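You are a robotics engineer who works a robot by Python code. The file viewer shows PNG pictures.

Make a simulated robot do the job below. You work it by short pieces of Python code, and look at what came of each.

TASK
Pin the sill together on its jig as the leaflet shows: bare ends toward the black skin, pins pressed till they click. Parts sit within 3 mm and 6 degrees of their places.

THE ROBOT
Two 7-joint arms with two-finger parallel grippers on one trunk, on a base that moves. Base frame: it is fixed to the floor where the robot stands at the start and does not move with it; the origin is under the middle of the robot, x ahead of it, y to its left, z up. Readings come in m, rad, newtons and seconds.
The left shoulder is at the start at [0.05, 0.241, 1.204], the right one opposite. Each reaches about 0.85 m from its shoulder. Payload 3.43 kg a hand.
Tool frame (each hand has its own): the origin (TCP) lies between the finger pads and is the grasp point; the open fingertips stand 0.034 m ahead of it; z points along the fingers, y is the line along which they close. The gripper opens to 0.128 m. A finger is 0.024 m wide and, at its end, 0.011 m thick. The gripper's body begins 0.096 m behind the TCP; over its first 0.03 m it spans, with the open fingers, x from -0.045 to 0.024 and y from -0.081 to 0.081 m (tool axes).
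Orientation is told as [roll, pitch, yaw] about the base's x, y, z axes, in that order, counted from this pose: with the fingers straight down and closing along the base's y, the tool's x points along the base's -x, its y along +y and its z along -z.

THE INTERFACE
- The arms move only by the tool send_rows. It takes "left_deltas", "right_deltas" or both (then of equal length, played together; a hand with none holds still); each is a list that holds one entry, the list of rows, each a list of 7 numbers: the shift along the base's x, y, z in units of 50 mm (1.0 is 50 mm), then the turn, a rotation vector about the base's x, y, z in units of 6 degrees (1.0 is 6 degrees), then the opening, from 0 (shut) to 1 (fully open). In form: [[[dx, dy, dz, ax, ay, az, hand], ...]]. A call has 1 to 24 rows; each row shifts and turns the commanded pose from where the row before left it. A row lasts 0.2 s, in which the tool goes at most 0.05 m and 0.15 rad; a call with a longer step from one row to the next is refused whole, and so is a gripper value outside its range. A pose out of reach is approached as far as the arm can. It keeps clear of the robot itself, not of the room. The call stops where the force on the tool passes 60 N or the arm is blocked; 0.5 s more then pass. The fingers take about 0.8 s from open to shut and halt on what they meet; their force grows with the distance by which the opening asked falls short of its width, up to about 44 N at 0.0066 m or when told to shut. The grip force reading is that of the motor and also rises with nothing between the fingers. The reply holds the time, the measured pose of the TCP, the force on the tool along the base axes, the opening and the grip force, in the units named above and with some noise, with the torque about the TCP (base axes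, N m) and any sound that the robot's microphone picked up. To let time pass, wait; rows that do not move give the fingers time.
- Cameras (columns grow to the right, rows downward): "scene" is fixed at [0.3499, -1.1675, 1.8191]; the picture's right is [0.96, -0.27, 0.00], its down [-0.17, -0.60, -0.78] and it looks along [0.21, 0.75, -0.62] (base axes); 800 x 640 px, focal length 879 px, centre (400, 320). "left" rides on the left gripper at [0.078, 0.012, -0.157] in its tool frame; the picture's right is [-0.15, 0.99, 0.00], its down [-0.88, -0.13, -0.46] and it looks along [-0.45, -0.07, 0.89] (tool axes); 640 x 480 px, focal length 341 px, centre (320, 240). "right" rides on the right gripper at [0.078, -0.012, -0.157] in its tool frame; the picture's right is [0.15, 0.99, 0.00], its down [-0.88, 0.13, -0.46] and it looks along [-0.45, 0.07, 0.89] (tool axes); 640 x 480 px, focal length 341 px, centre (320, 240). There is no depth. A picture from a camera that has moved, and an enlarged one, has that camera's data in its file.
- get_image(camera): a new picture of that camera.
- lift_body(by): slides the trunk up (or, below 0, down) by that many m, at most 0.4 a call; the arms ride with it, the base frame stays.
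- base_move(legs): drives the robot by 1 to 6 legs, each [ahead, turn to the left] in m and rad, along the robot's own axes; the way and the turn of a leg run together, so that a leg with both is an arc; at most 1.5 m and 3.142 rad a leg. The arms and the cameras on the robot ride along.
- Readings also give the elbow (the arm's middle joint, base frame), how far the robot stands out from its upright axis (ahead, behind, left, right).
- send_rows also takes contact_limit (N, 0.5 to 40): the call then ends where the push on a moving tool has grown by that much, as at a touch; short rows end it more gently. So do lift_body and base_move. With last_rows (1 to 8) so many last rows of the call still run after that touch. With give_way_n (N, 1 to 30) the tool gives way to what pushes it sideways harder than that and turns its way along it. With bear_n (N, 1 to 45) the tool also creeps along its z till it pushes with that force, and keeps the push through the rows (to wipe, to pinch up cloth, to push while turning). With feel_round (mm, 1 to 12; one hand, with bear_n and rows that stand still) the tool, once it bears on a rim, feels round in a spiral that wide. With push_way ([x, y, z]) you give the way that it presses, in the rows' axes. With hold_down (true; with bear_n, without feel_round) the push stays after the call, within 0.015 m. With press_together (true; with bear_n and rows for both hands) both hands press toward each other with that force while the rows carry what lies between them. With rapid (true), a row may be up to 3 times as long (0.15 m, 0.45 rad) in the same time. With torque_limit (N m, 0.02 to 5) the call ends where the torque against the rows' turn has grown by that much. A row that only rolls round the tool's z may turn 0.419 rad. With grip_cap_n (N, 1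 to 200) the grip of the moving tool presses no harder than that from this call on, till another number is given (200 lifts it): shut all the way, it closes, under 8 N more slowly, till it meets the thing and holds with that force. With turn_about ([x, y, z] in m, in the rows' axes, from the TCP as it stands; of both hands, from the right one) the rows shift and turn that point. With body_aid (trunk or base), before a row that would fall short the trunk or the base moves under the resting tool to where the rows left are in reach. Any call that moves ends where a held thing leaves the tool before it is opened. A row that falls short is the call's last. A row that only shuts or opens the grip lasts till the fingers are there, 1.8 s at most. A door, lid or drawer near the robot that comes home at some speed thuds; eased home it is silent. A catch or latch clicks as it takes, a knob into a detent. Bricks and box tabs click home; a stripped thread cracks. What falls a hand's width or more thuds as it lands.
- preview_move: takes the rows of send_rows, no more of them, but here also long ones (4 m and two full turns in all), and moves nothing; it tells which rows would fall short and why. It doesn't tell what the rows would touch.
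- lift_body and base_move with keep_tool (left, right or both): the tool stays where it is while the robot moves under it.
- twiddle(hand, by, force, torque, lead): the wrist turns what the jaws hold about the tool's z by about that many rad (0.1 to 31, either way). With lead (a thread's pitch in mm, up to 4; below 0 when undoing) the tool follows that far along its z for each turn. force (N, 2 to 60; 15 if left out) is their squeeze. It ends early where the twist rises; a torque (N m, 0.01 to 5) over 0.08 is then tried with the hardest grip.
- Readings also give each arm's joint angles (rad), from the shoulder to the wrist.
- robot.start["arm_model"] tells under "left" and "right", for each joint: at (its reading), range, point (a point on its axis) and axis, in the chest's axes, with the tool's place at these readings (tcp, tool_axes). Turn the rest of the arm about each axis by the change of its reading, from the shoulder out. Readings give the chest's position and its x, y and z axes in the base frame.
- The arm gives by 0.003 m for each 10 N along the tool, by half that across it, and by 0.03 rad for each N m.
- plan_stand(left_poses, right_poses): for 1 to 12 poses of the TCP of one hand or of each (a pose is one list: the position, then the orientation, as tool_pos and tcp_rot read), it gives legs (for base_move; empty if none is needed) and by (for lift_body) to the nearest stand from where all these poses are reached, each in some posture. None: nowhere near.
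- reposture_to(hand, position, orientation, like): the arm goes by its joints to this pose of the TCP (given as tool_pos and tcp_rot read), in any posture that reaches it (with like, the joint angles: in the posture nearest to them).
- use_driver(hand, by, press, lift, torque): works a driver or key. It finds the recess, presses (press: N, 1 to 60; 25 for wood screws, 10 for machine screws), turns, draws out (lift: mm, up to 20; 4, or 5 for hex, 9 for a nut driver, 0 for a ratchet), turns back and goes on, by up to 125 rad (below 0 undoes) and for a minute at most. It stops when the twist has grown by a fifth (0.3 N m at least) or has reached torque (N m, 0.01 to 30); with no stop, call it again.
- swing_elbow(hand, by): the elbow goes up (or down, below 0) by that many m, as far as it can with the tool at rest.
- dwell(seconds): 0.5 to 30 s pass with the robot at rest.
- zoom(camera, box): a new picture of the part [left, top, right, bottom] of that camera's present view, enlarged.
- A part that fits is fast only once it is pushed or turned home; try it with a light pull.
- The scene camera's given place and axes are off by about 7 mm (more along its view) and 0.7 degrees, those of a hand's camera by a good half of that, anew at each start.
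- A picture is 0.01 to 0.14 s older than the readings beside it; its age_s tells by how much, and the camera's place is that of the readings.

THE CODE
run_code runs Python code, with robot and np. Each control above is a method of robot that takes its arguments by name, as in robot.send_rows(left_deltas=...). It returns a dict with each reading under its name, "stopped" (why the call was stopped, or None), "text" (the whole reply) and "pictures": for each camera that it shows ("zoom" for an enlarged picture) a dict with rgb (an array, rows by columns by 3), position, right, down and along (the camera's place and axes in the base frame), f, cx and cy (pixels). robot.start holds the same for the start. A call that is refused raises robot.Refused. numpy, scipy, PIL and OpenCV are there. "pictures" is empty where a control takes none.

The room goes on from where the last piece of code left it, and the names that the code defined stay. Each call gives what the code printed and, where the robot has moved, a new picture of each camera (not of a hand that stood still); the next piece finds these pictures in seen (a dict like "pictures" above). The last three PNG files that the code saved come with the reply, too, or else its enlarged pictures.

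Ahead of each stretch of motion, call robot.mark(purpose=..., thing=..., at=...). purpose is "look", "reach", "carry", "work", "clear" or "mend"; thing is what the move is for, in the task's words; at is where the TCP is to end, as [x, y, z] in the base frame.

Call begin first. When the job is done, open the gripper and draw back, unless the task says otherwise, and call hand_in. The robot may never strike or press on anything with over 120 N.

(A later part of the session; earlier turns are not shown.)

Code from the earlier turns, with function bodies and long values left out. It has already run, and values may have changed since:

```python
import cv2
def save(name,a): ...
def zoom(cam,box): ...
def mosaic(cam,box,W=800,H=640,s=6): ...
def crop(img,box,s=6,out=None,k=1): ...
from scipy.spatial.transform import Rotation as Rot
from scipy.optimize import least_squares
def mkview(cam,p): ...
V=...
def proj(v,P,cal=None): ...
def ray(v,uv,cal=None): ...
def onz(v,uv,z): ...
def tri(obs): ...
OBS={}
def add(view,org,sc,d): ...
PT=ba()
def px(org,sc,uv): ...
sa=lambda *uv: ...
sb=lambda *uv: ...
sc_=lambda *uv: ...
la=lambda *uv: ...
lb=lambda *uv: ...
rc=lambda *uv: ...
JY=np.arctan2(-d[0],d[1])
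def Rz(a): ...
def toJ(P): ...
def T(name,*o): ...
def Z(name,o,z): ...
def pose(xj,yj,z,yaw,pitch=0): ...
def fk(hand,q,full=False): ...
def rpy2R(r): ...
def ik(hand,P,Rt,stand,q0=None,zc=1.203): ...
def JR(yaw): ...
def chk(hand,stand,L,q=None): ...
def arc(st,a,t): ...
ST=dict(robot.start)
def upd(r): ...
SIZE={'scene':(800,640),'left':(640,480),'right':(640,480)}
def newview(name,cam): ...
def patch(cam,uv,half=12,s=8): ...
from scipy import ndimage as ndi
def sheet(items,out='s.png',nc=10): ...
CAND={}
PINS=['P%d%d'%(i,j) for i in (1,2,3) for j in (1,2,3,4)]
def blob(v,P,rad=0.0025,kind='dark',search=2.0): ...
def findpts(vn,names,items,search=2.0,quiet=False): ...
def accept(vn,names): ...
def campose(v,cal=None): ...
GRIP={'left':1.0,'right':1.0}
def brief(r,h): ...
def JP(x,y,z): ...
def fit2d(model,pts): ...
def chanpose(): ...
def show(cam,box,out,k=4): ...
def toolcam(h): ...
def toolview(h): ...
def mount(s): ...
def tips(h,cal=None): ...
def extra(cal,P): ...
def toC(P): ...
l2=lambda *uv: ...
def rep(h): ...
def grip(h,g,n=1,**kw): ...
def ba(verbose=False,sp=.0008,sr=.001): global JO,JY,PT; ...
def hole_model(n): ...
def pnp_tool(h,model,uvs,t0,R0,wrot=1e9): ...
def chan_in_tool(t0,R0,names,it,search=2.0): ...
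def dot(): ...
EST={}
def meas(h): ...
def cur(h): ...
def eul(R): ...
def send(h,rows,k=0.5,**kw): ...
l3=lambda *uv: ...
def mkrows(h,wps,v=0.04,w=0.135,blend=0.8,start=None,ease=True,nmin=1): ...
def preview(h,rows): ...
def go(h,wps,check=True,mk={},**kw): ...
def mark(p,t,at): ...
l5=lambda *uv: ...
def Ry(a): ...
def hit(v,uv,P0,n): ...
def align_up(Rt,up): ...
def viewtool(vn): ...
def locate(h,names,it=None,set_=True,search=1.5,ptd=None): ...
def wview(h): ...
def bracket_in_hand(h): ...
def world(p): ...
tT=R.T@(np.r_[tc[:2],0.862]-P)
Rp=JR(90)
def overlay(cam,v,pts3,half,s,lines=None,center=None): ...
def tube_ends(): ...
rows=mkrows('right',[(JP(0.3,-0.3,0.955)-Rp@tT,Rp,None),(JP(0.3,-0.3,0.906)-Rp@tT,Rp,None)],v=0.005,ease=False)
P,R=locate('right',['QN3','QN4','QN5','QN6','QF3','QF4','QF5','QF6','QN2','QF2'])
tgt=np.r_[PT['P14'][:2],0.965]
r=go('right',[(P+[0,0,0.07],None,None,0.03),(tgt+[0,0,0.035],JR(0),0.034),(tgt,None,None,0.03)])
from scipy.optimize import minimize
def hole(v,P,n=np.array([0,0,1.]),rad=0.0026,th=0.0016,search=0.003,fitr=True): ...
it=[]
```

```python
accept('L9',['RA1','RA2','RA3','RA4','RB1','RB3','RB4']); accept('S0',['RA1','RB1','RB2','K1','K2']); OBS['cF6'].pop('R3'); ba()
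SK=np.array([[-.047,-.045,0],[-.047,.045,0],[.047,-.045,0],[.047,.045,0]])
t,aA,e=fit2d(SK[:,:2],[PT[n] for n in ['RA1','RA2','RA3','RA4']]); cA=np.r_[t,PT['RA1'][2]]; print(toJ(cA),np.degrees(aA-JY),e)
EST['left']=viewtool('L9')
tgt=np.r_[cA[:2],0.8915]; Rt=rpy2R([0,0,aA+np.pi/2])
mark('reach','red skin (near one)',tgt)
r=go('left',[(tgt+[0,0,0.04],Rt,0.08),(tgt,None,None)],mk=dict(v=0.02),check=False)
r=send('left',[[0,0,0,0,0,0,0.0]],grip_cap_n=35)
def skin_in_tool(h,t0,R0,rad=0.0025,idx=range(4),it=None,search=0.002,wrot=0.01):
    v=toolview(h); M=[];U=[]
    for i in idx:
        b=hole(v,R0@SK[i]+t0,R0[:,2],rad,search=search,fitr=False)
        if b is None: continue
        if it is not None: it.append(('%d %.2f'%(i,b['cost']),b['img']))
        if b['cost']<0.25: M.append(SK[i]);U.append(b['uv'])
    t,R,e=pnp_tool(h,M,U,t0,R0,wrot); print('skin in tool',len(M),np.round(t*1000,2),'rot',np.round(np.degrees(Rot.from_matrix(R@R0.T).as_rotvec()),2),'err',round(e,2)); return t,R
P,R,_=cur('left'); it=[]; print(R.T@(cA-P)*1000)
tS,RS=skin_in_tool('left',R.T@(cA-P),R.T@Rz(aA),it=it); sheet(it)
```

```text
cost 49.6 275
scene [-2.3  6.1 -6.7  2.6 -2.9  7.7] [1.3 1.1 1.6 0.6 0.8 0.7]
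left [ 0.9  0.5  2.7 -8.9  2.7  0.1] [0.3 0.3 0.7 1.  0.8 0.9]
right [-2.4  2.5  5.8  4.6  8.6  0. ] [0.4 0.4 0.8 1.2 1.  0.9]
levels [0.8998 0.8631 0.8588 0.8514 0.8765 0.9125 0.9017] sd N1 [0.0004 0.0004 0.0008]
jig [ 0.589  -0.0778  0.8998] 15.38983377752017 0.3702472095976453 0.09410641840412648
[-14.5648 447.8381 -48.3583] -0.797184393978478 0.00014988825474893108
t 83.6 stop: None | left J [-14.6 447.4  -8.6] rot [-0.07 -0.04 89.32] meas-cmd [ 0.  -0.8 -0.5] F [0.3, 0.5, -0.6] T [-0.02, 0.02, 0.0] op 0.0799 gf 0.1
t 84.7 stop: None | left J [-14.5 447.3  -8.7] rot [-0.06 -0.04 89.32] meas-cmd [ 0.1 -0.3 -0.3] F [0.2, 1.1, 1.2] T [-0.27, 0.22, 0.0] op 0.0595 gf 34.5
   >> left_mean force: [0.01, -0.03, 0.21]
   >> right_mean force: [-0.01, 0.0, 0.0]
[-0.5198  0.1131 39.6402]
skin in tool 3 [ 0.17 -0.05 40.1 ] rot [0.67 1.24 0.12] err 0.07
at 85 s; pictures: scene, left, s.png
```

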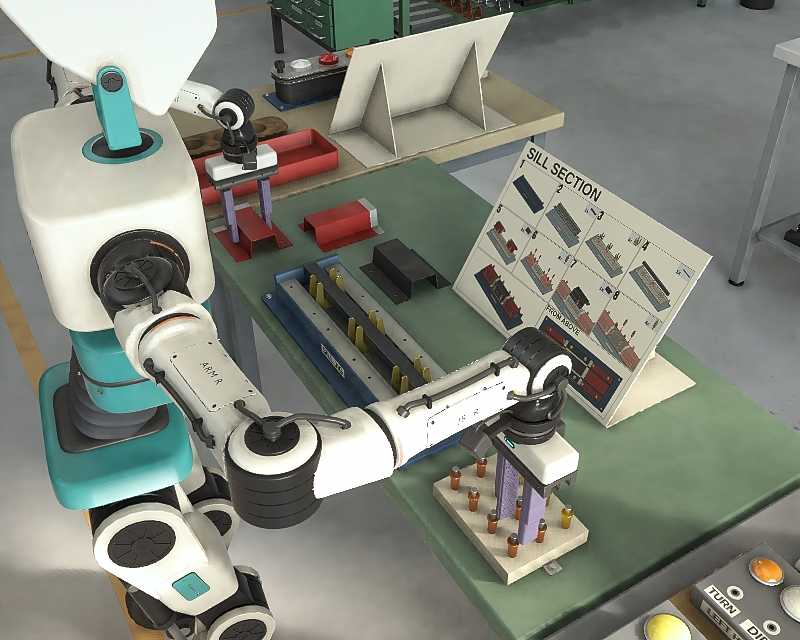

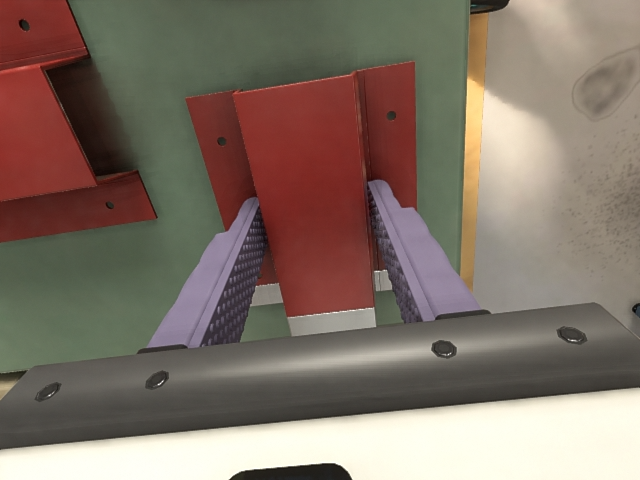

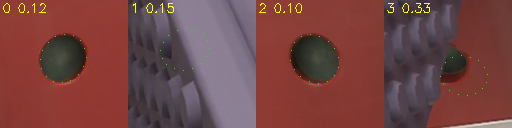

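```python
def edge(v,P,d,L=0.008,srch=3.0):
    P=np.array(P); a,b=proj(v,P-d*L),proj(v,P+d*L); c=proj(v,P); t=(b-a)/np.linalg.norm(b-a); nrm=np.array([-t[1],t[0]]); hl=np.linalg.norm(b-a)/2
    W,Hh=SIZE[v['cam']]
    if not(8<c[0]<W-8 and 8<c[1]<Hh-8): return None
    half=int(np.ceil(hl+srch+2)); img,org,s=patch(v['cam'],c,half,6); f=np.log(img.astype(float)+15)
    os_=np.arange(-srch-1,srch+1,0.05); ts=np.linspace(-hl,hl,25)
    G=(c+os_[:,None,None]*nrm+ts[None,:,None]*t-org)*s-0.5
    prof=np.stack([ndi.map_coordinates(f[...,k],[G[...,1],G[...,0]],order=1).mean(1) for k in range(3)],1)
    g=np.linalg.norm(ndi.gaussian_filter1d(prof,5,axis=0,order=1),axis=1); g[np.abs(os_)>srch]=0; i=g.argmax()
    return dict(uv=c+os_[i]*nrm,n=nrm,off=os_[i],g=g[i]*20)
tv=toolview('left'); P,R,_=cur('left')
def skin_holes(h,t0,R0,rad,idx=(0,2),it=None):
    v=toolview(h); out=[]
    for i in idx:
        b=hole(v,R0@SK[i]+t0,R0[:,2],rad,search=0.002,fitr=False); out.append((SK[i],b['uv']))
        if it is not None: it.append(('%d %.2f'%(i,b['cost']),b['img']))
    return out
o=skin_holes('left',R.T@(cA-P),R.T@Rz(aA),0.0025)
tS,RS,e=pnp_tool('left',[a for a,b in o],[b for a,b in o],R.T@(cA-P),R.T@Rz(aA),0.001); print(tS*1000,RS,e)
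def toS(uv,z): return (hit(tv,uv,tS+RS[:,2]*z,RS[:,2])-tS)@RS*1000
a=show('left',[170,50,430,340],'a.png',4)
```

```text
[ 0.1876 -0.0669 38.8662] [[ 0.0018 -1.     -0.0006]
 [-1.     -0.0018 -0.0011]
 [ 0.0011  0.0006 -1.    ]] 0.000912329884471319
at 85 s; pictures: a.png
```

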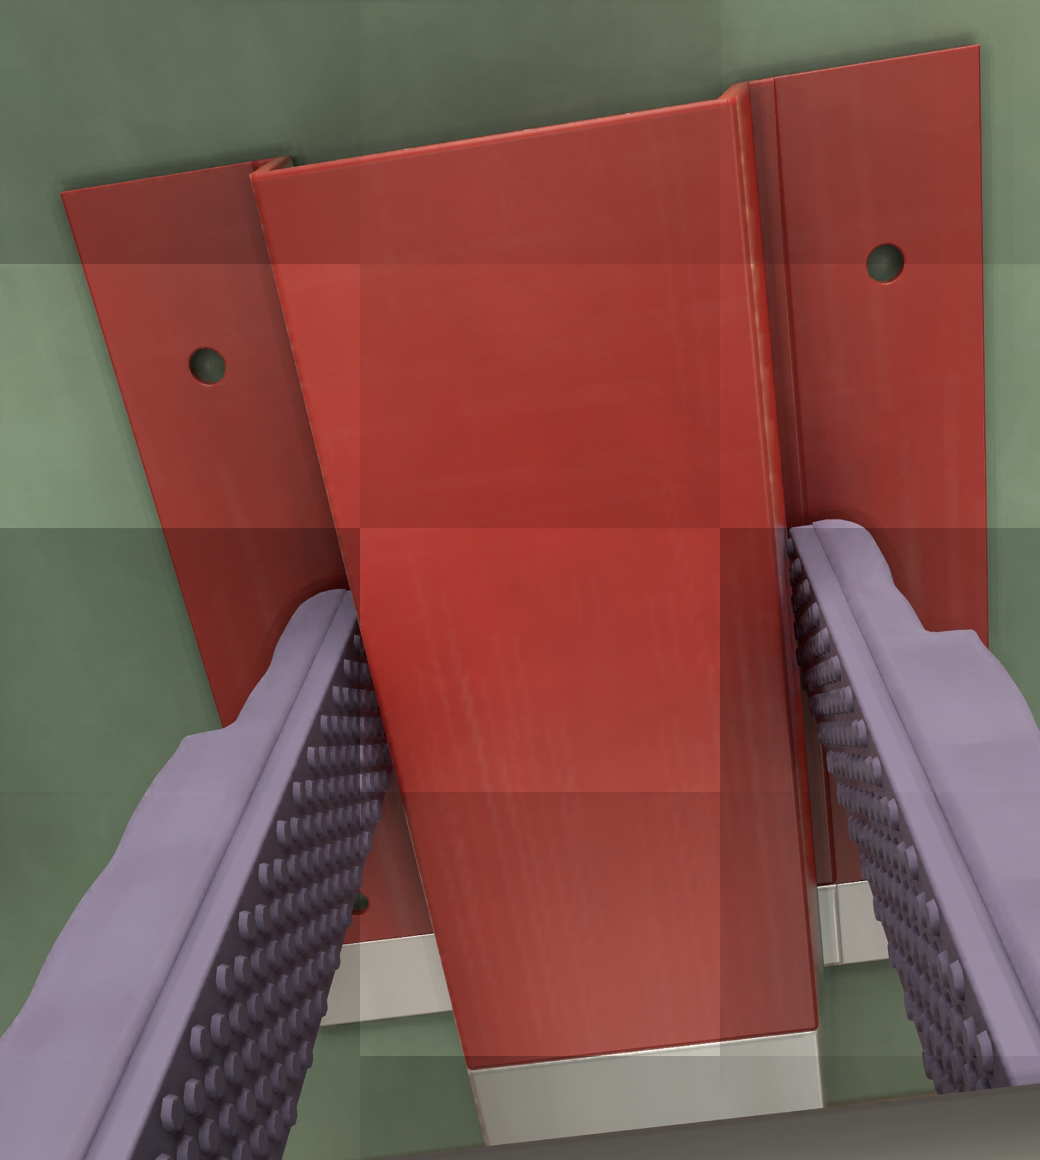

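```python
q=lambda *uv: px((170,50),4,uv)
for n,uv,z in [('fl corner',(61,193),0),('fl corner',(980,45),0),('paint fl',(390,939),0),('paint fl',(850,883),0),('end fl',(390,1018),0),('end fl',(860,962),0),('top',(251,176),.036),('top',(745,98),.036),('paint top',(469,1070),.036),('paint top',(817,1029),.036)]: print(n,toS(q(*uv),z))
```

```text
fl corner [ 59.8229 -69.3333  -0.    ]
fl corner [-60.0421 -69.3391   0.    ]
paint fl [42.4864 53.2998  0.    ]
paint fl [-36.4336  53.3232  -0.    ]
end fl [46.1268 69.9514  0.    ]
end fl [-37.1843  69.8504   0.    ]
top [ 25.844  -69.3119  36.    ]
top [-26.9155 -69.2001  36.    ]
paint top [25.7514 53.904  36.    ]
paint top [-25.7185  53.7346  36.    ]
at 85 s; pictures: none, as the robot has not moved
```

```python
ex,ey=np.array([1.,0,0]),np.array([0,1.,0])
def red_edges(sg=1):
    # sg=1: painted end toward the camera
    E=[([.046,-.0693,0],ex),([-.046,-.0693,0],ex),([.0599,-.05,0],ey),([-.06,-.05,0],ey),([-.06,-.015,0],ey),([.0599,-.02,0],ey),([.012,.0533,.0367],ex),([-.012,.0533,.0367],ex),([0,-.0693,.0367],ex)]
    return [(np.array(p),d) for p,d in E]
def skin_fit(h,t0,R0,rad,E,bias=None,it=None,wrot=0.02,idx=(0,2)):
    v=toolview(h); o=skin_holes(h,t0,R0,rad,idx,it); M=np.array([a for a,b in o]); U=np.array([b for a,b in o])
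    ed=[edge(v,R0@p+t0,R0@d) for p,d in E]; b=np.zeros(len(E)) if bias is None else bias
    def f(x):
        R=Rot.from_rotvec(x[3:]).as_matrix()@R0; t=t0+x[:3]
        r=[((proj(v,M@R.T+t)-U)/0.1).ravel(),[0 if e is None else ((proj(v,R@p+t)-e['uv'])@e['n']+bb)/0.2 for (p,d),e,bb in zip(E,ed,b)],x[3:]/wrot]
        return np.concatenate(r)
    s=least_squares(f,np.zeros(6),x_scale=0.001,loss='cauchy',f_scale=2); R=Rot.from_rotvec(s.x[3:]).as_matrix()@R0; t=t0+s.x[:3]
    offs=np.array([0 if e is None else e['off'] for e in ed])
    print('skin in tool',np.round(t*1000,2),'drot',np.round(np.degrees(s.x[3:]),2),'res',np.round(s.fun[:-3],1),'offs',np.round(offs,2)); return t,R,offs
ER=red_edges(); tS1,RS1,offs=skin_fit('left',tS,RS,0.0025,ER)
biasR=offs
def skin_goal(y,z,tS,RS,yaw=0,x=0.0):
    Rt=Rz(JY+np.radians(yaw))@RS.T; return JP(x,y,z)-Rt@tS,Rt
hov,Rt=skin_goal(-139,0.945,tS,RS)
mark('carry','red skin onto the right end of the channel',skin_goal(-140,0.903,tS,RS)[0])
P,R,_=cur('left')
r=go('left',[(P+[0,0,0.11]+Rz(JY)@[0,-0.02,0],None,None,0.03),(hov+[0,0,0.016],Rt,None),(hov,None,None,0.012)]); print(r['left_joint angles'])
it=[];tS2,RS2,offs=skin_fit('left',tS,RS,0.0025,ER,biasR,it); sheet(it)
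```

```text
skin in tool [ 0.25 -0.05 38.71] drot [ 0.24 -0.25  0.03] res [ 0.1 -1.5 -0.6 -1.2 -1.6 -2.2 -0.7  0.4  0.2 -0.2 -0.9 -0.4 -0.7] offs [ 0.5   0.55  0.2  -0.   -0.    0.2  -0.   -0.    0.75]
21 rows; left hand would fall short: row 20 (row 20: the arm would meet the robot's body; short by 0.01 m and 0.0 rad; no clear posture reaches the last pose from here; it does with the base 0.1 m ahead and 0.0 to the left; it does with the tool turned by [-0.122, -0.227, 0.0] rad about the base axes; with body_aid the robot looks for a place from which the rows are in reach)
Traceback (most recent call last):
  File "code57", line 24, in <module>
    r=go('left',[(P+[0,0,0.11]+Rz(JY)@[0,-0.02,0],None,None,0.03),(hov+[0,0,0.016],Rt,None),(hov,None,None,0.012)]); print(r['left_joint angles'])
  File "code29", line 26, in go
    if check and not preview(h,rows): raise RuntimeError('not in reach')
                                      ^^^^^^^^^^^^^^^^^^^^^^^^^^^^^^^^^^
RuntimeError: not in reach
at 85 s; pictures: scene, 638_zoom.png, 639_zoom.png, 640_zoom.png
```

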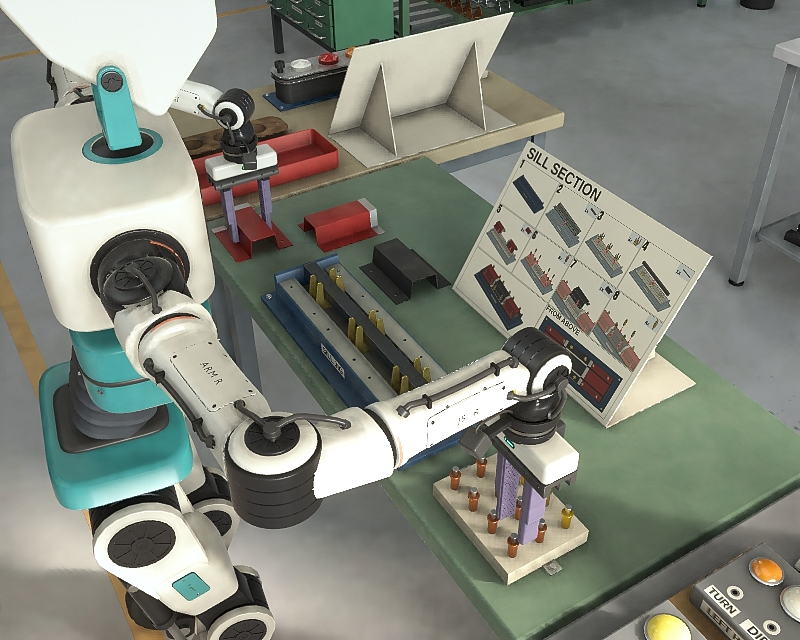

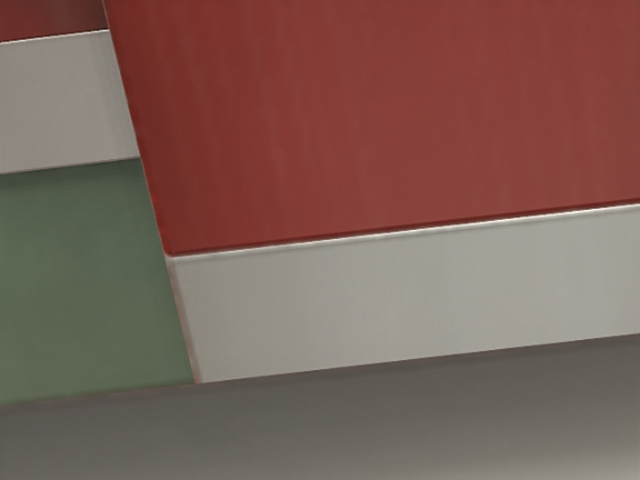

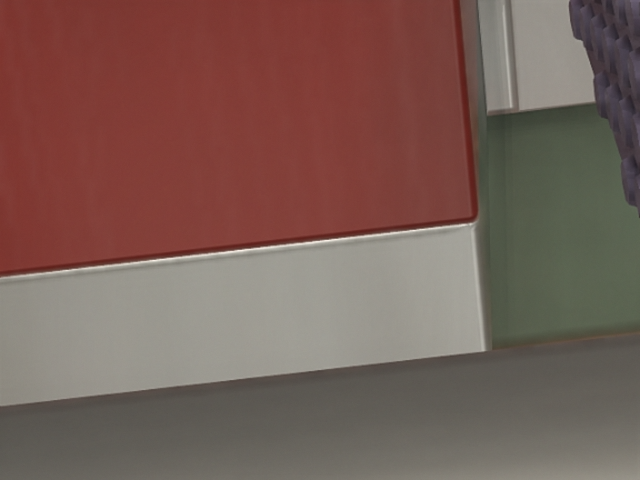

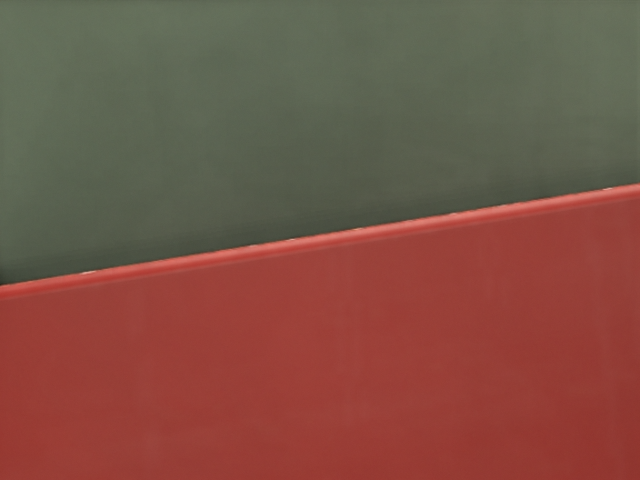

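```python
stand=tuple(ST['robot x, y, heading'])
qL=np.array([1.6,0.2,-1.6,1.5,-1.57,1.5,0.1]); qR=np.array([1.65,0.0,-1.65,1.5,1.6,-1.5,1.2])
def q2(h,st,x,y,z,yaw):
    q,e=ik(h,JP(x,y,z),JR(yaw),st,qL if h=='left' else qR); return '%.2f/%.2f%s'%(q[1],q[3],'!' if e>0.5 else ' ')
print('now',q2('left',stand,0,-129,0.99,90))
for a in (0,0.03,0.05):
  for t in (-0.2,-0.1,0,0.1,0.2,0.3):
    st=arc(stand,a,t); print(a,t,np.round(toJ([st[0],st[1],0])[:2]),'L A',q2('left',st,0,-140,.96,90),'L K',q2('left',st,0,0,.96,90),'L B',q2('left',st,0,140,.96,90),'| R F1',q2('right',st,47,185,.97,0),'N1',q2('right',st,-47,185,.97,0),'N6',q2('right',st,-47,-185,.95,0),'P',q2('right',st,-44,-329,.92,0),q2('right',st,44,-461,.92,0))
dot()
```

```text
now -0.28/1.16 
0 -0.2 [-369.   91.] L A -0.05/1.36  L K 0.40/1.92  L B 0.88/2.30  | R F1 -0.35/1.22! N1 -0.35/1.49! N6 0.71/2.01  P 0.98/1.82  0.75/1.04 
0 -0.1 [-369.   91.] L A -0.19/1.23  L K 0.27/1.82  L B 0.75/2.20  | R F1 -0.35/1.14! N1 -0.32/1.48  N6 0.85/2.10  P 1.15/1.92  0.95/1.19 
0 0 [-369.   91.] L A -0.32/1.10  L K 0.15/1.72  L B 0.61/2.11  | R F1 -0.28/1.19  N1 -0.22/1.57  N6 1.01/2.20  P 1.32/2.01  1.13/1.31 
0 0.1 [-369.   91.] L A -0.35/1.14! L K 0.03/1.62  L B 0.49/2.02  | R F1 -0.14/1.31  N1 -0.12/1.65  N6 1.17/2.29  P 1.50/2.08  1.32/1.41 
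0 0.2 [-369.   91.] L A -0.35/1.22! L K -0.09/1.52  L B 0.36/1.92  | R F1 -0.01/1.43  N1 -0.01/1.74  N6 1.33/2.38  P 1.69/2.15  1.50/1.50 
0 0.3 [-369.   91.] L A -0.35/1.29! L K -0.21/1.42  L B 0.24/1.82  | R F1 0.12/1.54  N1 0.10/1.83  N6 1.52/2.45  P 1.87/2.21  1.67/1.56 
0.03 -0.2 [-340.   84.] L A -0.04/1.47  L K 0.39/2.02  L B 0.89/2.40  | R F1 -0.35/1.31! N1 -0.35/1.58! N6 0.75/2.12  P 1.05/1.94  0.86/1.23 
0.03 -0.1 [-340.   85.] L A -0.18/1.35  L K 0.27/1.92  L B 0.75/2.31  | R F1 -0.35/1.24! N1 -0.34/1.56  N6 0.90/2.22  P 1.23/2.03  1.05/1.36 
0.03 0 [-340.   87.] L A -0.31/1.23  L K 0.15/1.82  L B 0.62/2.22  | R F1 -0.26/1.30  N1 -0.24/1.64  N6 1.05/2.31  P 1.41/2.12  1.23/1.46 
0.03 0.1 [-340.   88.] L A -0.35/1.23! L K 0.03/1.73  L B 0.50/2.12  | R F1 -0.13/1.42  N1 -0.14/1.73  N6 1.22/2.40  P 1.59/2.19  1.41/1.54 
0.03 0.2 [-339.   90.] L A -0.35/1.30! L K -0.08/1.63  L B 0.38/2.03  | R F1 -0.01/1.53  N1 -0.03/1.82  N6 1.37/2.46! P 1.78/2.25  1.59/1.61 
0.03 0.3 [-339.   91.] L A -0.35/1.36! L K -0.20/1.53  L B 0.26/1.93  | R F1 0.12/1.64  N1 0.07/1.90  N6 1.53/2.46! P 1.97/2.29  1.77/1.66 
0.05 -0.2 [-321.   79.] L A -0.04/1.53  L K 0.38/2.08  L B 0.89/2.46  | R F1 -0.35/1.36! N1 -0.35/1.64! N6 0.77/2.20  P 1.10/2.02  0.93/1.35 
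0.05 -0.1 [-320.   81.] L A -0.17/1.42  L K 0.26/1.98  L B 0.75/2.37  | R F1 -0.35/1.30! N1 -0.35/1.61! N6 0.92/2.29  P 1.28/2.11  1.12/1.46 
0.05 0 [-320.   84.] L A -0.30/1.30  L K 0.15/1.89  L B 0.62/2.28  | R F1 -0.26/1.37  N1 -0.26/1.69  N6 1.08/2.38  P 1.46/2.19  1.30/1.55 
0.05 0.1 [-320.   86.] L A -0.35/1.29! L K 0.03/1.79  L B 0.50/2.19  | R F1 -0.13/1.49  N1 -0.16/1.77  N6 1.25/2.46! P 1.65/2.25  1.48/1.62 
0.05 0.2 [-319.   89.] L A -0.35/1.35! L K -0.08/1.69  L B 0.38/2.10  | R F1 -0.01/1.60  N1 -0.06/1.86  N6 1.12/2.46! P 1.85/2.31  1.66/1.68 
0.05 0.3 [-320.   91.] L A -0.35/1.41! L K -0.20/1.60  L B 0.26/2.00  | R F1 0.12/1.71  N1 0.05/1.95  N6 1.56/2.46! P 2.05/2.35  1.83/1.72
at 85 s; pictures: s.png
```

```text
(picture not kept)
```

```python
def prerot(P,R,t):
    c=np.r_[ST['robot x, y, heading'][:2],0]; return c+Rz(-t)@(P-c),Rz(-t)@R
hov,Rt=skin_goal(-139,0.945,tS,RS)
Pp,Rp=prerot(hov+[0,0,0.018],Rt,-0.14); print(toJ(Pp))
mark('carry','red skin onto the right end of the channel',skin_goal(-140,0.903,tS,RS)[0])
P,R,_=cur('left')
r=go('left',[(P+[0,0,0.112]+Rz(JY)@[0,-0.02,0],None,None,0.03),(Pp,Rp,None)])
r=upd(robot.base_move(legs=[[0,-0.14]])); EST.clear(); print(r['stopped'],r['robot x, y, heading'],toJ(cur('left')[0]),eul(cur('left')[1]),toJ(cur('right')[0]))
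it=[];tS2,RS2,offs=skin_fit('left',tS,RS,0.0025,ER,biasR,it); sheet(it)
```

```text
[ 28.4072 -85.0629 102.0523]
19 rows; every row is in reach
t 89.0 stop: None | left J [ 28.5 -85.4 102.2] rot [-0.16  0.11 97.78] meas-cmd [ 0.1 -0.6  0.2] F [1.2, 0.1, -3.9] T [-0.03, -0.05, -0.01] op 0.0595 gf 34.4
None [0.2097, -0.0837, -0.024] [   1.8263 -138.5817  101.7808] [-0.2   0.15 89.82] [-121.8937 -501.8822   65.7738]
skin in tool [ 0.17 -0.13 38.84] drot [-0.19 -0.    0.02] res [-0.2 -0.7  0.2 -0.8 -0.7 -0.6  0.1  0.   0.1  0.2 -0.2 -0.5 -0.4] offs [ 0.65  0.6   0.15 -0.   -0.    0.15  0.05 -0.    0.8 ]
at 90 s; pictures: scene, right, left, s.png
```

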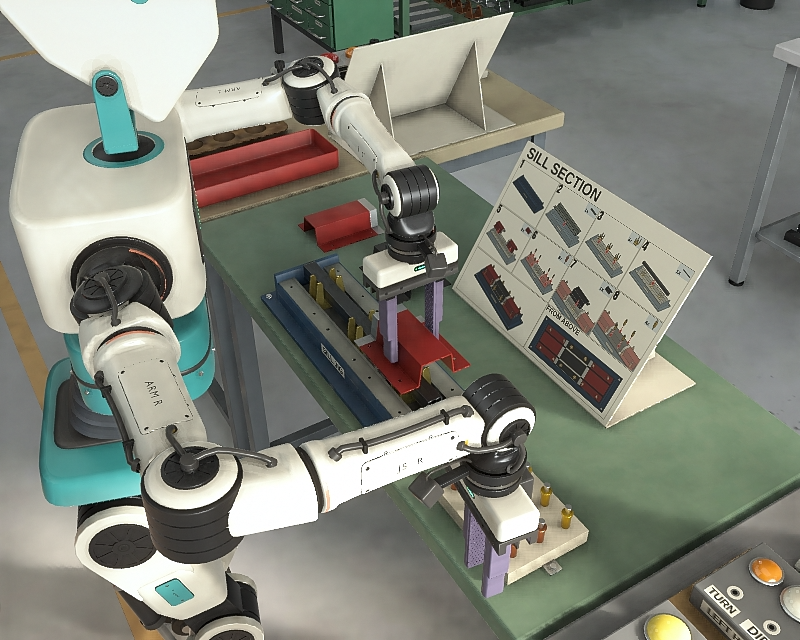

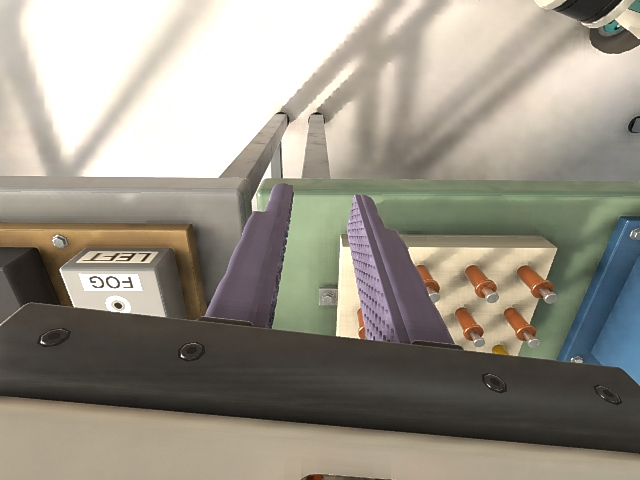

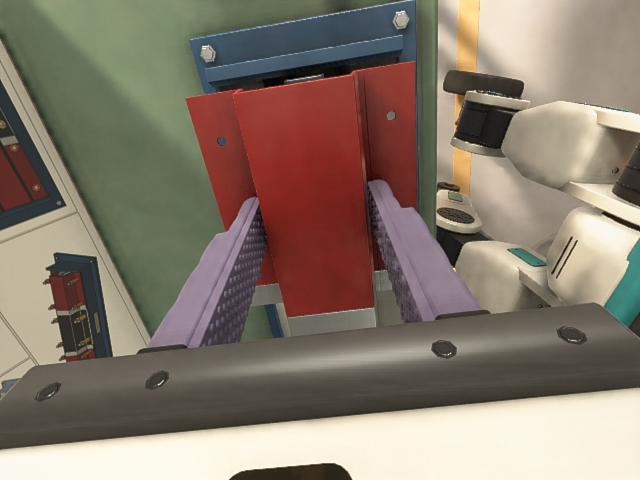

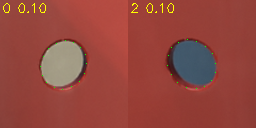

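```python
def skin_world(h,tS,RS):
    P,R,_=cur(h); t=P+R@tS; Rw=R@RS; e=np.degrees(Rot.from_matrix(Rz(-JY)@Rw).as_euler('xyz')); print('skin J',np.round(toJ(t),2),'rot',np.round(e,2)); return t,Rw
def scene_skin(t,Rw,rad,idx,it):
    out=[]
    for i in idx:
        b=hole(V['S0'],t+Rw@SK[i],Rw[:,2],rad,search=0.0024,fitr=False); it.append(('S%d %.2f'%(i,b['cost']),b['img'])); print('scene hole',i,np.round(b['uv']-b['pred'],2),'-> J shift',np.round((b['P']-t-Rw@SK[i])@Rz(JY)*1000,2),round(b['cost'],2)); out.append((i,b))
    return out
def bolts(h,names):
    v=wview(h); ims=[]
    for n in names:
        im,org,s=overlay(h,v,[PT[n]],14,10); ims.append(im)
    return np.hstack(ims)
t,Rw=skin_world('left',tS2,RS2); it=[]; sk=scene_skin(t,Rw,0.0025,[0,1,2],it); sheet(it)
save('a.png',bolts('left',['BN6','BF6']))
```

```text
skin J [   2.1  -138.86   62.94] rot [-0.18  0.05 -0.3 ]
scene hole 0 [0.04 0.02] -> J shift [ 0.03 -0.06  0.  ] 0.15
scene hole 1 [-0.   -0.06] -> J shift [ 0.06  0.13 -0.  ] 0.13
scene hole 2 [0.16 0.05] -> J shift [ 0.14 -0.22  0.  ] 0.18
at 90 s; pictures: s.png, a.png
```

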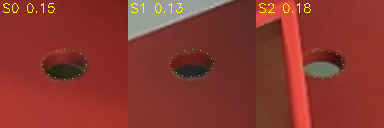

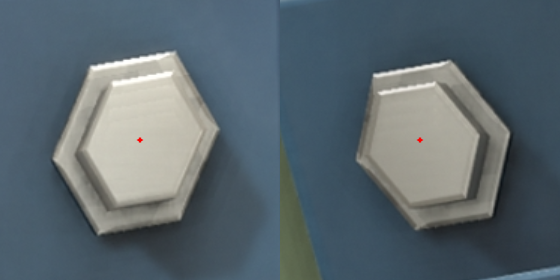

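```python
tS,RS=tS2,RS2
g,Rt=skin_goal(-139.4,0.9133,tS,RS); g2,_=skin_goal(-139.2,0.945,tS,RS)
r=go('left',[(g2,Rt,None,0.015),(g,Rt,None,0.012)])
t,Rw=skin_world('left',tS,RS); it=[]; sk=scene_skin(t,Rw,0.0025,[0,1,2],it); sheet(it)
save('a.png',bolts('left',['BN6','BF6']))
```

```text
6 rows; every row is in reach
t 91.6 stop: None | left J [  -0.6 -139.4   52.2] rot [-0.19  0.14 89.85] meas-cmd [-0.5 -0.3 -0.2] F [0.3, 0.7, -5.0] T [0.02, -0.01, -0.02] op 0.0595 gf 34.0
skin J [  -0.28 -139.61   13.4 ] rot [-0.12  0.04 -0.19]
scene hole 0 [-0.27  0.26] -> J shift [-0.63 -0.27  0.  ] 0.16
scene hole 1 [-0.25  0.06] -> J shift [-0.4   0.09  0.  ] 0.11
scene hole 2 [-0.09  0.22] -> J shift [-0.4  -0.34  0.  ] 0.18
at 92 s; pictures: scene, left, s.png, a.png
```

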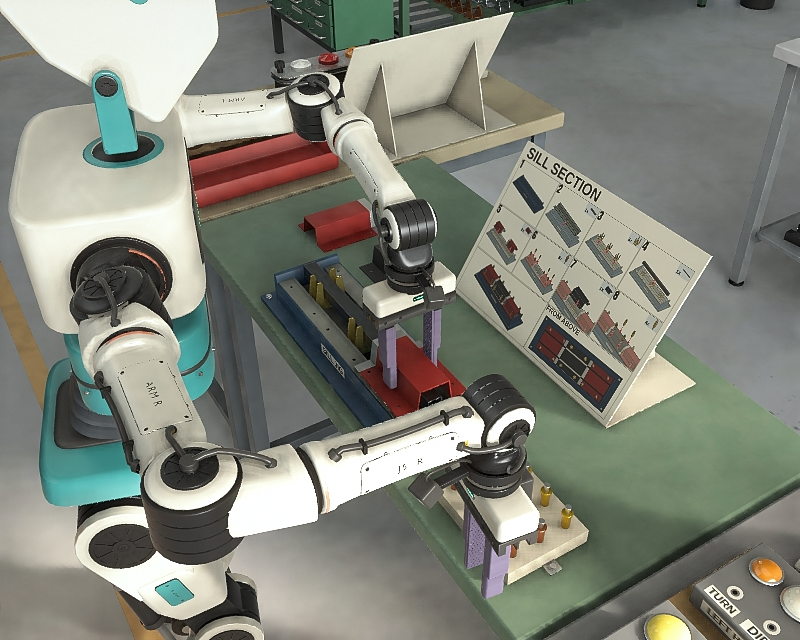

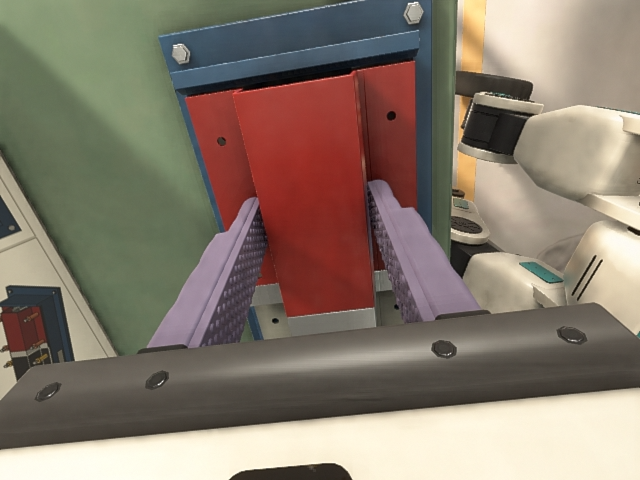

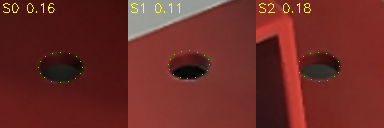

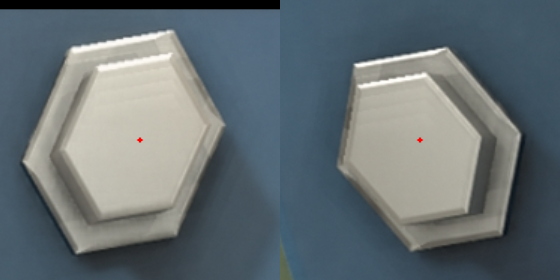

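```python
def nudge(h,dJ):
    P,R,_=cur(h); EST[h]=(P+Rz(JY)@np.array(dJ)/1000,R)
nudge('left',[-0.45,-0.15,0])
g,Rt=skin_goal(-139.95,0.9013,tS,RS); g2,_=skin_goal(-139.9,0.909,tS,RS)
rows=mkrows('left',[(g2,Rt,None),(g,Rt,None)],v=0.004,ease=False)
r=send('left',rows,contact_limit=6)
t,Rw=skin_world('left',tS,RS); it=[]; sk=scene_skin(JP(0,-140.05,0.9033),Rz(JY),0.0025,[0,1,2],it); sheet(it)
def thru(h,pts,half=8,s=14):
    v=wview(h); return np.hstack([np.clip((patch(h,proj(v,p),half,s)[0]/255.)**0.6*255,0,255) for p in pts])
save('a.png',thru('left',[t+Rw@SK[0],t+Rw@SK[2]]))
```

```text
t 93.2 stop: stopped in row 3 (left hand): the force on the tool changed by as much as was asked; the commanded pose now lies on the row's line, as far along as the tool got | left J [   0.6 -139.3   43.8] rot [-0.15  0.05 90.31] meas-cmd [0.9 0.5 3.4] F [-0.6, -0.5, -2.5] T [-0.07, 0.04, 0.03] op 0.0595 gf 33.8
   >> stopped in row 3 (left hand): the force on the tool changed by as much as was asked; the commanded pose now lies on the row's line, as far along as the tool got
skin J [   0.86 -139.54    4.93] rot [-0.08  0.11  0.19]
scene hole 0 [ 0.31 -0.29] -> J shift [0.71 0.29 0.  ] 0.18
scene hole 1 [ 0.01 -0.35] -> J shift [0.41 0.7  0.  ] 0.25
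scene hole 2 [ 0.33 -0.46] -> J shift [1.  0.6 0. ] 0.22
at 93 s; pictures: scene, left, s.png, a.png
```

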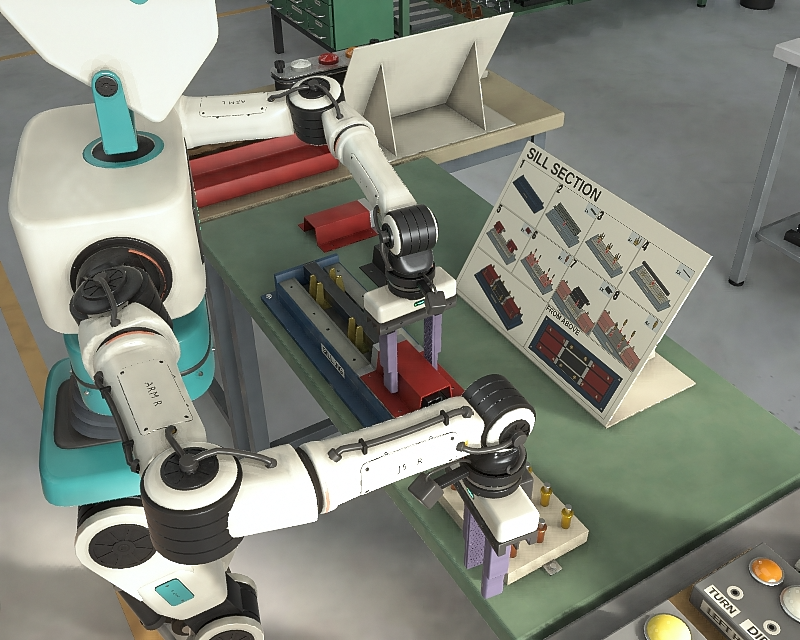

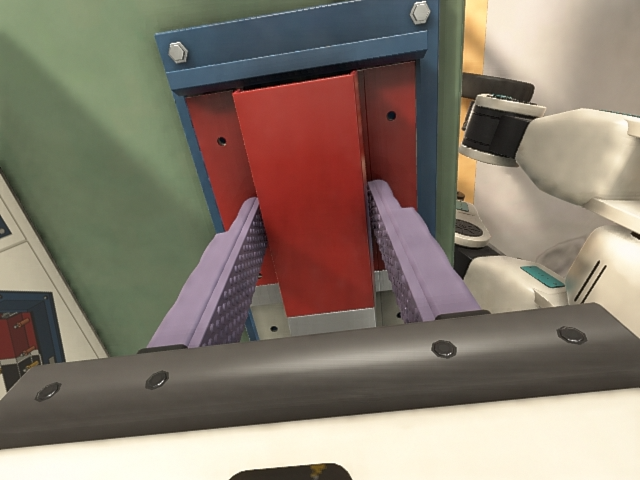

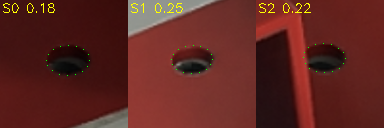

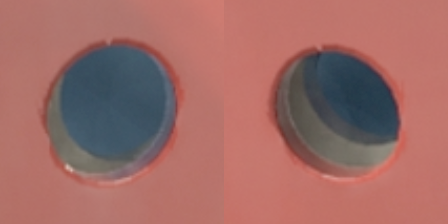

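```python
it=[];tS3,RS3,offs=skin_fit('left',tS,RS,0.0025,ER,biasR,it)
v=wview('left'); b=hole(v,PT['QF4'],rad=0.003,fitr=False); print(b['uv']-b['pred'],b['cost']); qf4=b['uv']
im=bolts('left',['BN6','BF6']); bpred=[proj(v,PT[n]) for n in ['BN6','BF6']]
# through-hole model: skin rim (green), skin underside rim (cyan), channel rim (yellow)
def thru_model(h,t,Rw,idx,names,rad=0.0025,half=7,s=20):
    v=wview(h); ims=[]; a=np.linspace(0,2*np.pi,25)[:-1]; c=np.stack([np.cos(a),np.sin(a),0*a],1)*rad
    for i,n in zip(idx,names):
        img,org,s=patch(h,proj(v,t+Rw@SK[i]),half,s); img=np.clip((img/255.)**0.6*255,0,255).astype(np.uint8)
        for P0,col in ((t+Rw@SK[i],(0,255,0)),(PT[n],(255,255,0))):
            for q in (proj(v,P0+c)-org)*s-0.5: cv2.circle(img,(int(round(q[0])),int(round(q[1]))),1,col,-1)
        ims.append(img)
    return np.hstack(ims)
t,Rw=skin_world('left',tS3,RS3)
save('a.png',np.vstack([im,thru_model('left',t,Rw,[0,2],['QN6','QF6'])]))
```

```text
skin in tool [ 0.18 -0.1  38.81] drot [ 0.16 -0.05 -0.01] res [-0.4 -0.4  0.6 -0.7 -0.1 -0.   0.3  0.2  0.   0.1 -0.7 -0.5 -0.8] offs [ 0.5   0.6   0.2  -0.   -0.    0.25  0.05  0.1   1.  ]
[-0.6726  1.7735] 0.07003366363048474
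skin J [   0.82 -139.54    4.97] rot [-0.03 -0.05  0.2 ]
at 93 s; pictures: a.png
```

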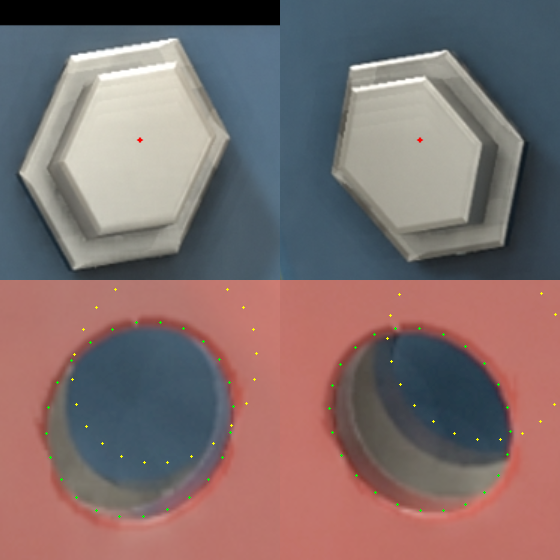

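```python
def locate_uv(h,pairs,sp=0.001,sr=0.001,set_=True):
    tv=toolview(h); P,R,_=cur(h); Pm,Rm=meas(h); M=np.array([p for p,u,s in pairs]); U=np.array([u for p,u,s in pairs]); S=np.array([s for p,u,s in pairs])[:,None]
    def f(x):
        Rr=Rot.from_rotvec(x[3:]).as_matrix()@Rm
        return np.r_[((proj(tv,(M-P-x[:3])@Rr)-U)/S).ravel(),x[:3]/sp,x[3:]/sr]
    s=least_squares(f,np.zeros(6),x_scale=0.001); Pn,Rn=P+s.x[:3],Rot.from_rotvec(s.x[3:]).as_matrix()@Rm
    print('locate J',np.round(toJ(Pn),2),eul(Rn),'shift',np.round(s.x[:3]@Rz(JY)*1000,2),np.round(s.fun,1))
    if set_: EST[h]=(Pn,Rn)
    return Pn,Rn
pr=lambda n,d,s:(PT[n],proj(v,PT[n])+d,s)
locate_uv('left',[pr('QN6',[-0.15,1.2],0.2),pr('QF6',[-0.7,1.2],0.2),pr('BN6',[-0.2,0.8],0.3),pr('BF6',[-1.0,1.3],0.3),(PT['QF4'],qf4,0.15)])
t,Rw=skin_world('left',tS3,RS3)
for i,n in zip(range(4),['QN6','QN5','QF6','QF5']): print(n,np.round((t+Rw@SK[i]-PT[n])@Rz(JY)*1000,2))
dot()
```

```text
locate J [   0.29 -139.77   42.59] [-0.13  0.1  90.32] shift [-0.33 -0.43 -1.18] [-0.2  0.4 -0.9  0.6  0.3  0.3  0.1 -1.2  0.9 -0.6 -0.2 -0.5 -1.2 -0.8  0.   0.1]
skin J [   0.48 -140.01    3.79] rot [-0.08 -0.04  0.21]
QN6 [0.93 0.33 1.9 ]
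QN5 [0.6  0.25 1.79]
QF6 [0.84 0.7  1.94]
QF5 [0.5  0.62 1.85]
at 93 s; pictures: s.png
```

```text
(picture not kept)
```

```python
def fine(h,dJ,dyaw=0,n=1,**kw):
    d=Rz(JY)@np.array(dJ)/50/n; return send(h,[[float(d[0]),float(d[1]),float(d[2]),0,0,float(dyaw/6/n),GRIP[h]]]*n,**kw)
r=fine('left',[-0.6,-0.35,-0.5],-0.15)
t,Rw=skin_world('left',tS3,RS3)
it=[]; sk=scene_skin(JP(0,-140.05,0.9033),Rz(JY),0.0025,[0,1,2],it)
save('a.png',np.vstack([thru('left',[t+Rw@SK[0],t+Rw@SK[2]]),cv2.resize(np.hstack([i[1] for i in it]),(448,149))]))
```

```text
t 93.8 stop: None | left J [  -0.6 -140.    42.8] rot [-0.06 -0.12 90.26] meas-cmd [-0.6  0.2  1.3] F [0.3, -0.2, -2.3] T [-0.09, 0.08, -0.05] op 0.0595 gf 34.4
skin J [  -0.44 -140.13    3.95] rot [0.07 0.01 0.12]
scene hole 0 [-0.25 -0.3 ] -> J shift [0.01 0.73 0.  ] 0.16
scene hole 1 [-0.48 -0.56] -> J shift [0.01 1.53 0.  ] 0.11
scene hole 2 [-0.13 -0.48] -> J shift [0.43 0.99 0.  ] 0.22
at 94 s; pictures: scene, a.png
```

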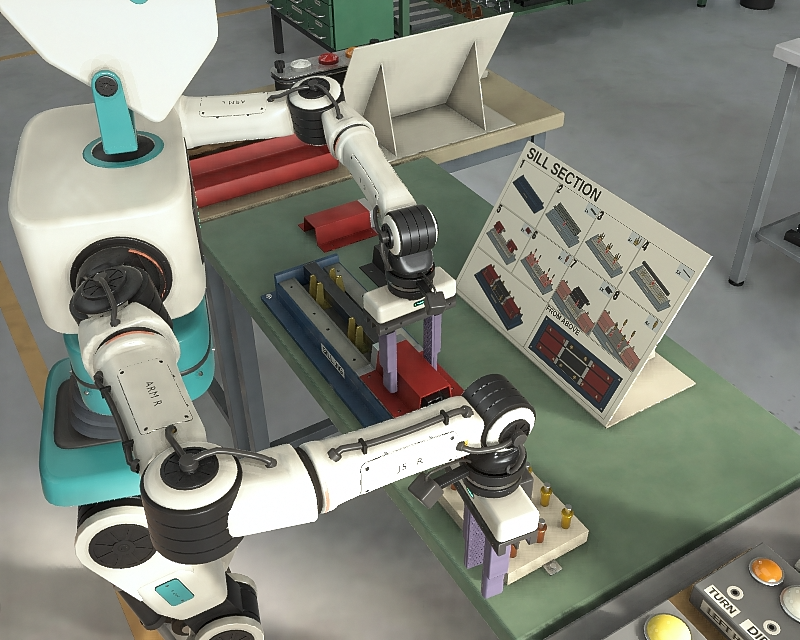

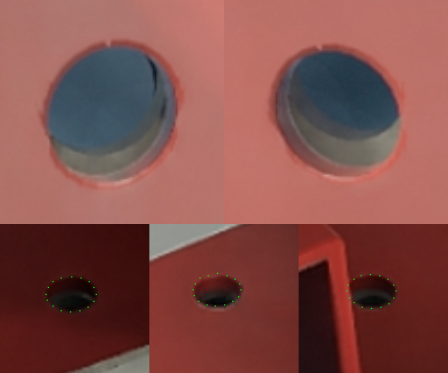

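```python
v=wview('left'); b=hole(v,PT['QF4'],rad=0.003,fitr=False); print(b['uv']-b['pred'],b['cost']); qf4=b['uv']
im=bolts('left',['BN6','BF6'])
a=np.clip((show('left',[165,60,245,115],'b.png',7)/255.)**0.6*255,0,255); b=np.clip((show('left',[350,35,430,90],'b.png',7)/255.)**0.6*255,0,255); save('b.png',np.hstack([a,b]))
save('a.png',np.vstack([im,thru_model('left',t,Rw,[0,2],['QN6','QF6'])]))
c=show('scene',[352,345,432,420],'c.png',10)
```

```text
[-0.0121 -0.5043] 0.0753138324299851
at 94 s; pictures: b.png, a.png, c.png
```

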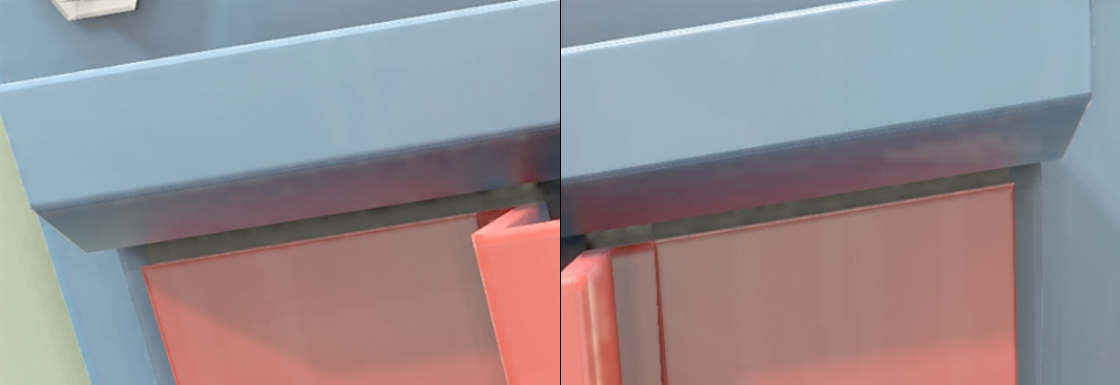

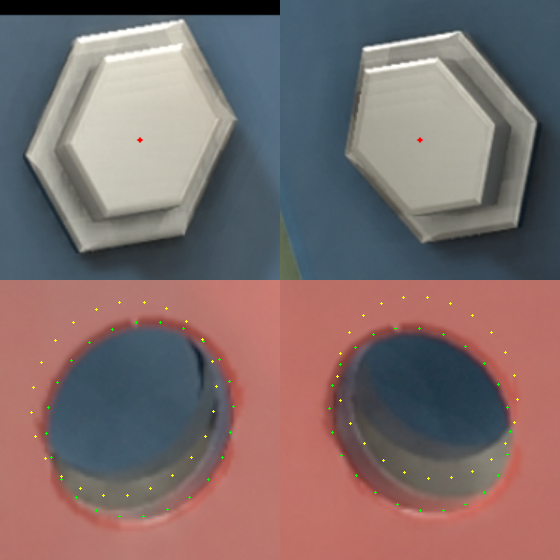

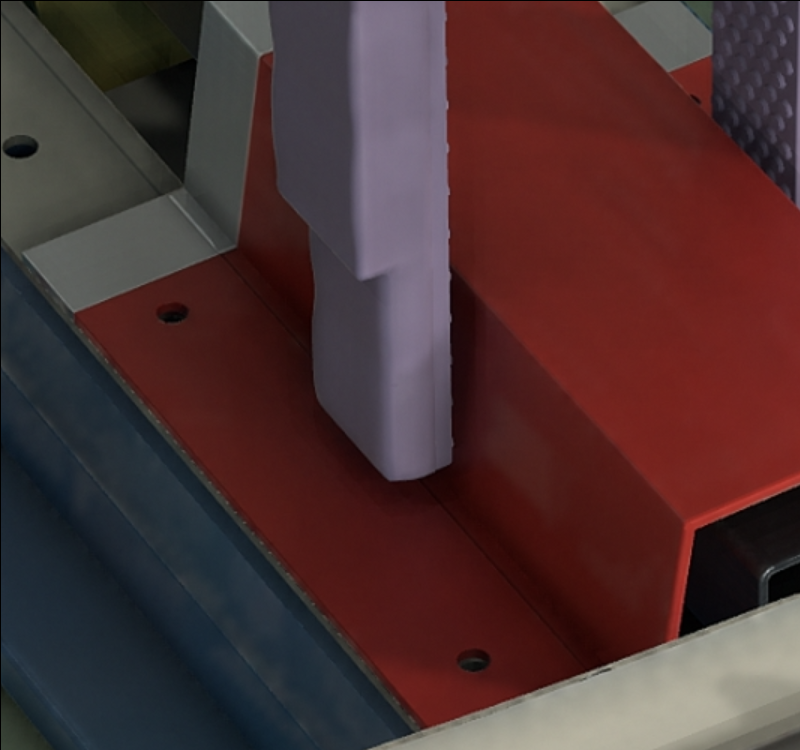

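```python
r=fine('left',[0,-0.7,0])
t,Rw=skin_world('left',tS3,RS3)
it=[]; sk=scene_skin(JP(0,-140.05,0.9033),Rz(JY),0.0025,[0,1,2],it)
save('a.png',np.vstack([thru('left',[t+Rw@SK[0],t+Rw@SK[2]]),cv2.resize(np.hstack([i[1] for i in it]),(448,149))]))
```

```text
t 94.2 stop: None | left J [  -0.6 -140.9   42.9] rot [-0.13 -0.01 90.32] meas-cmd [ 0.  -0.3  0.3] F [-0.2, 1.4, -1.0] T [-0.17, 0.12, -0.03] op 0.0595 gf 34.1
skin J [  -0.41 -141.01    4.09] rot [ 0.04 -0.02  0.18]
scene hole 0 [0.04 0.16] -> J shift [-0.12 -0.32  0.  ] 0.16
scene hole 1 [-0.27  0.07] -> J shift [-0.43  0.07  0.  ] 0.13
scene hole 2 [0.11 0.04] -> J shift [ 0.09 -0.17  0.  ] 0.2
at 94 s; pictures: scene, a.png
```

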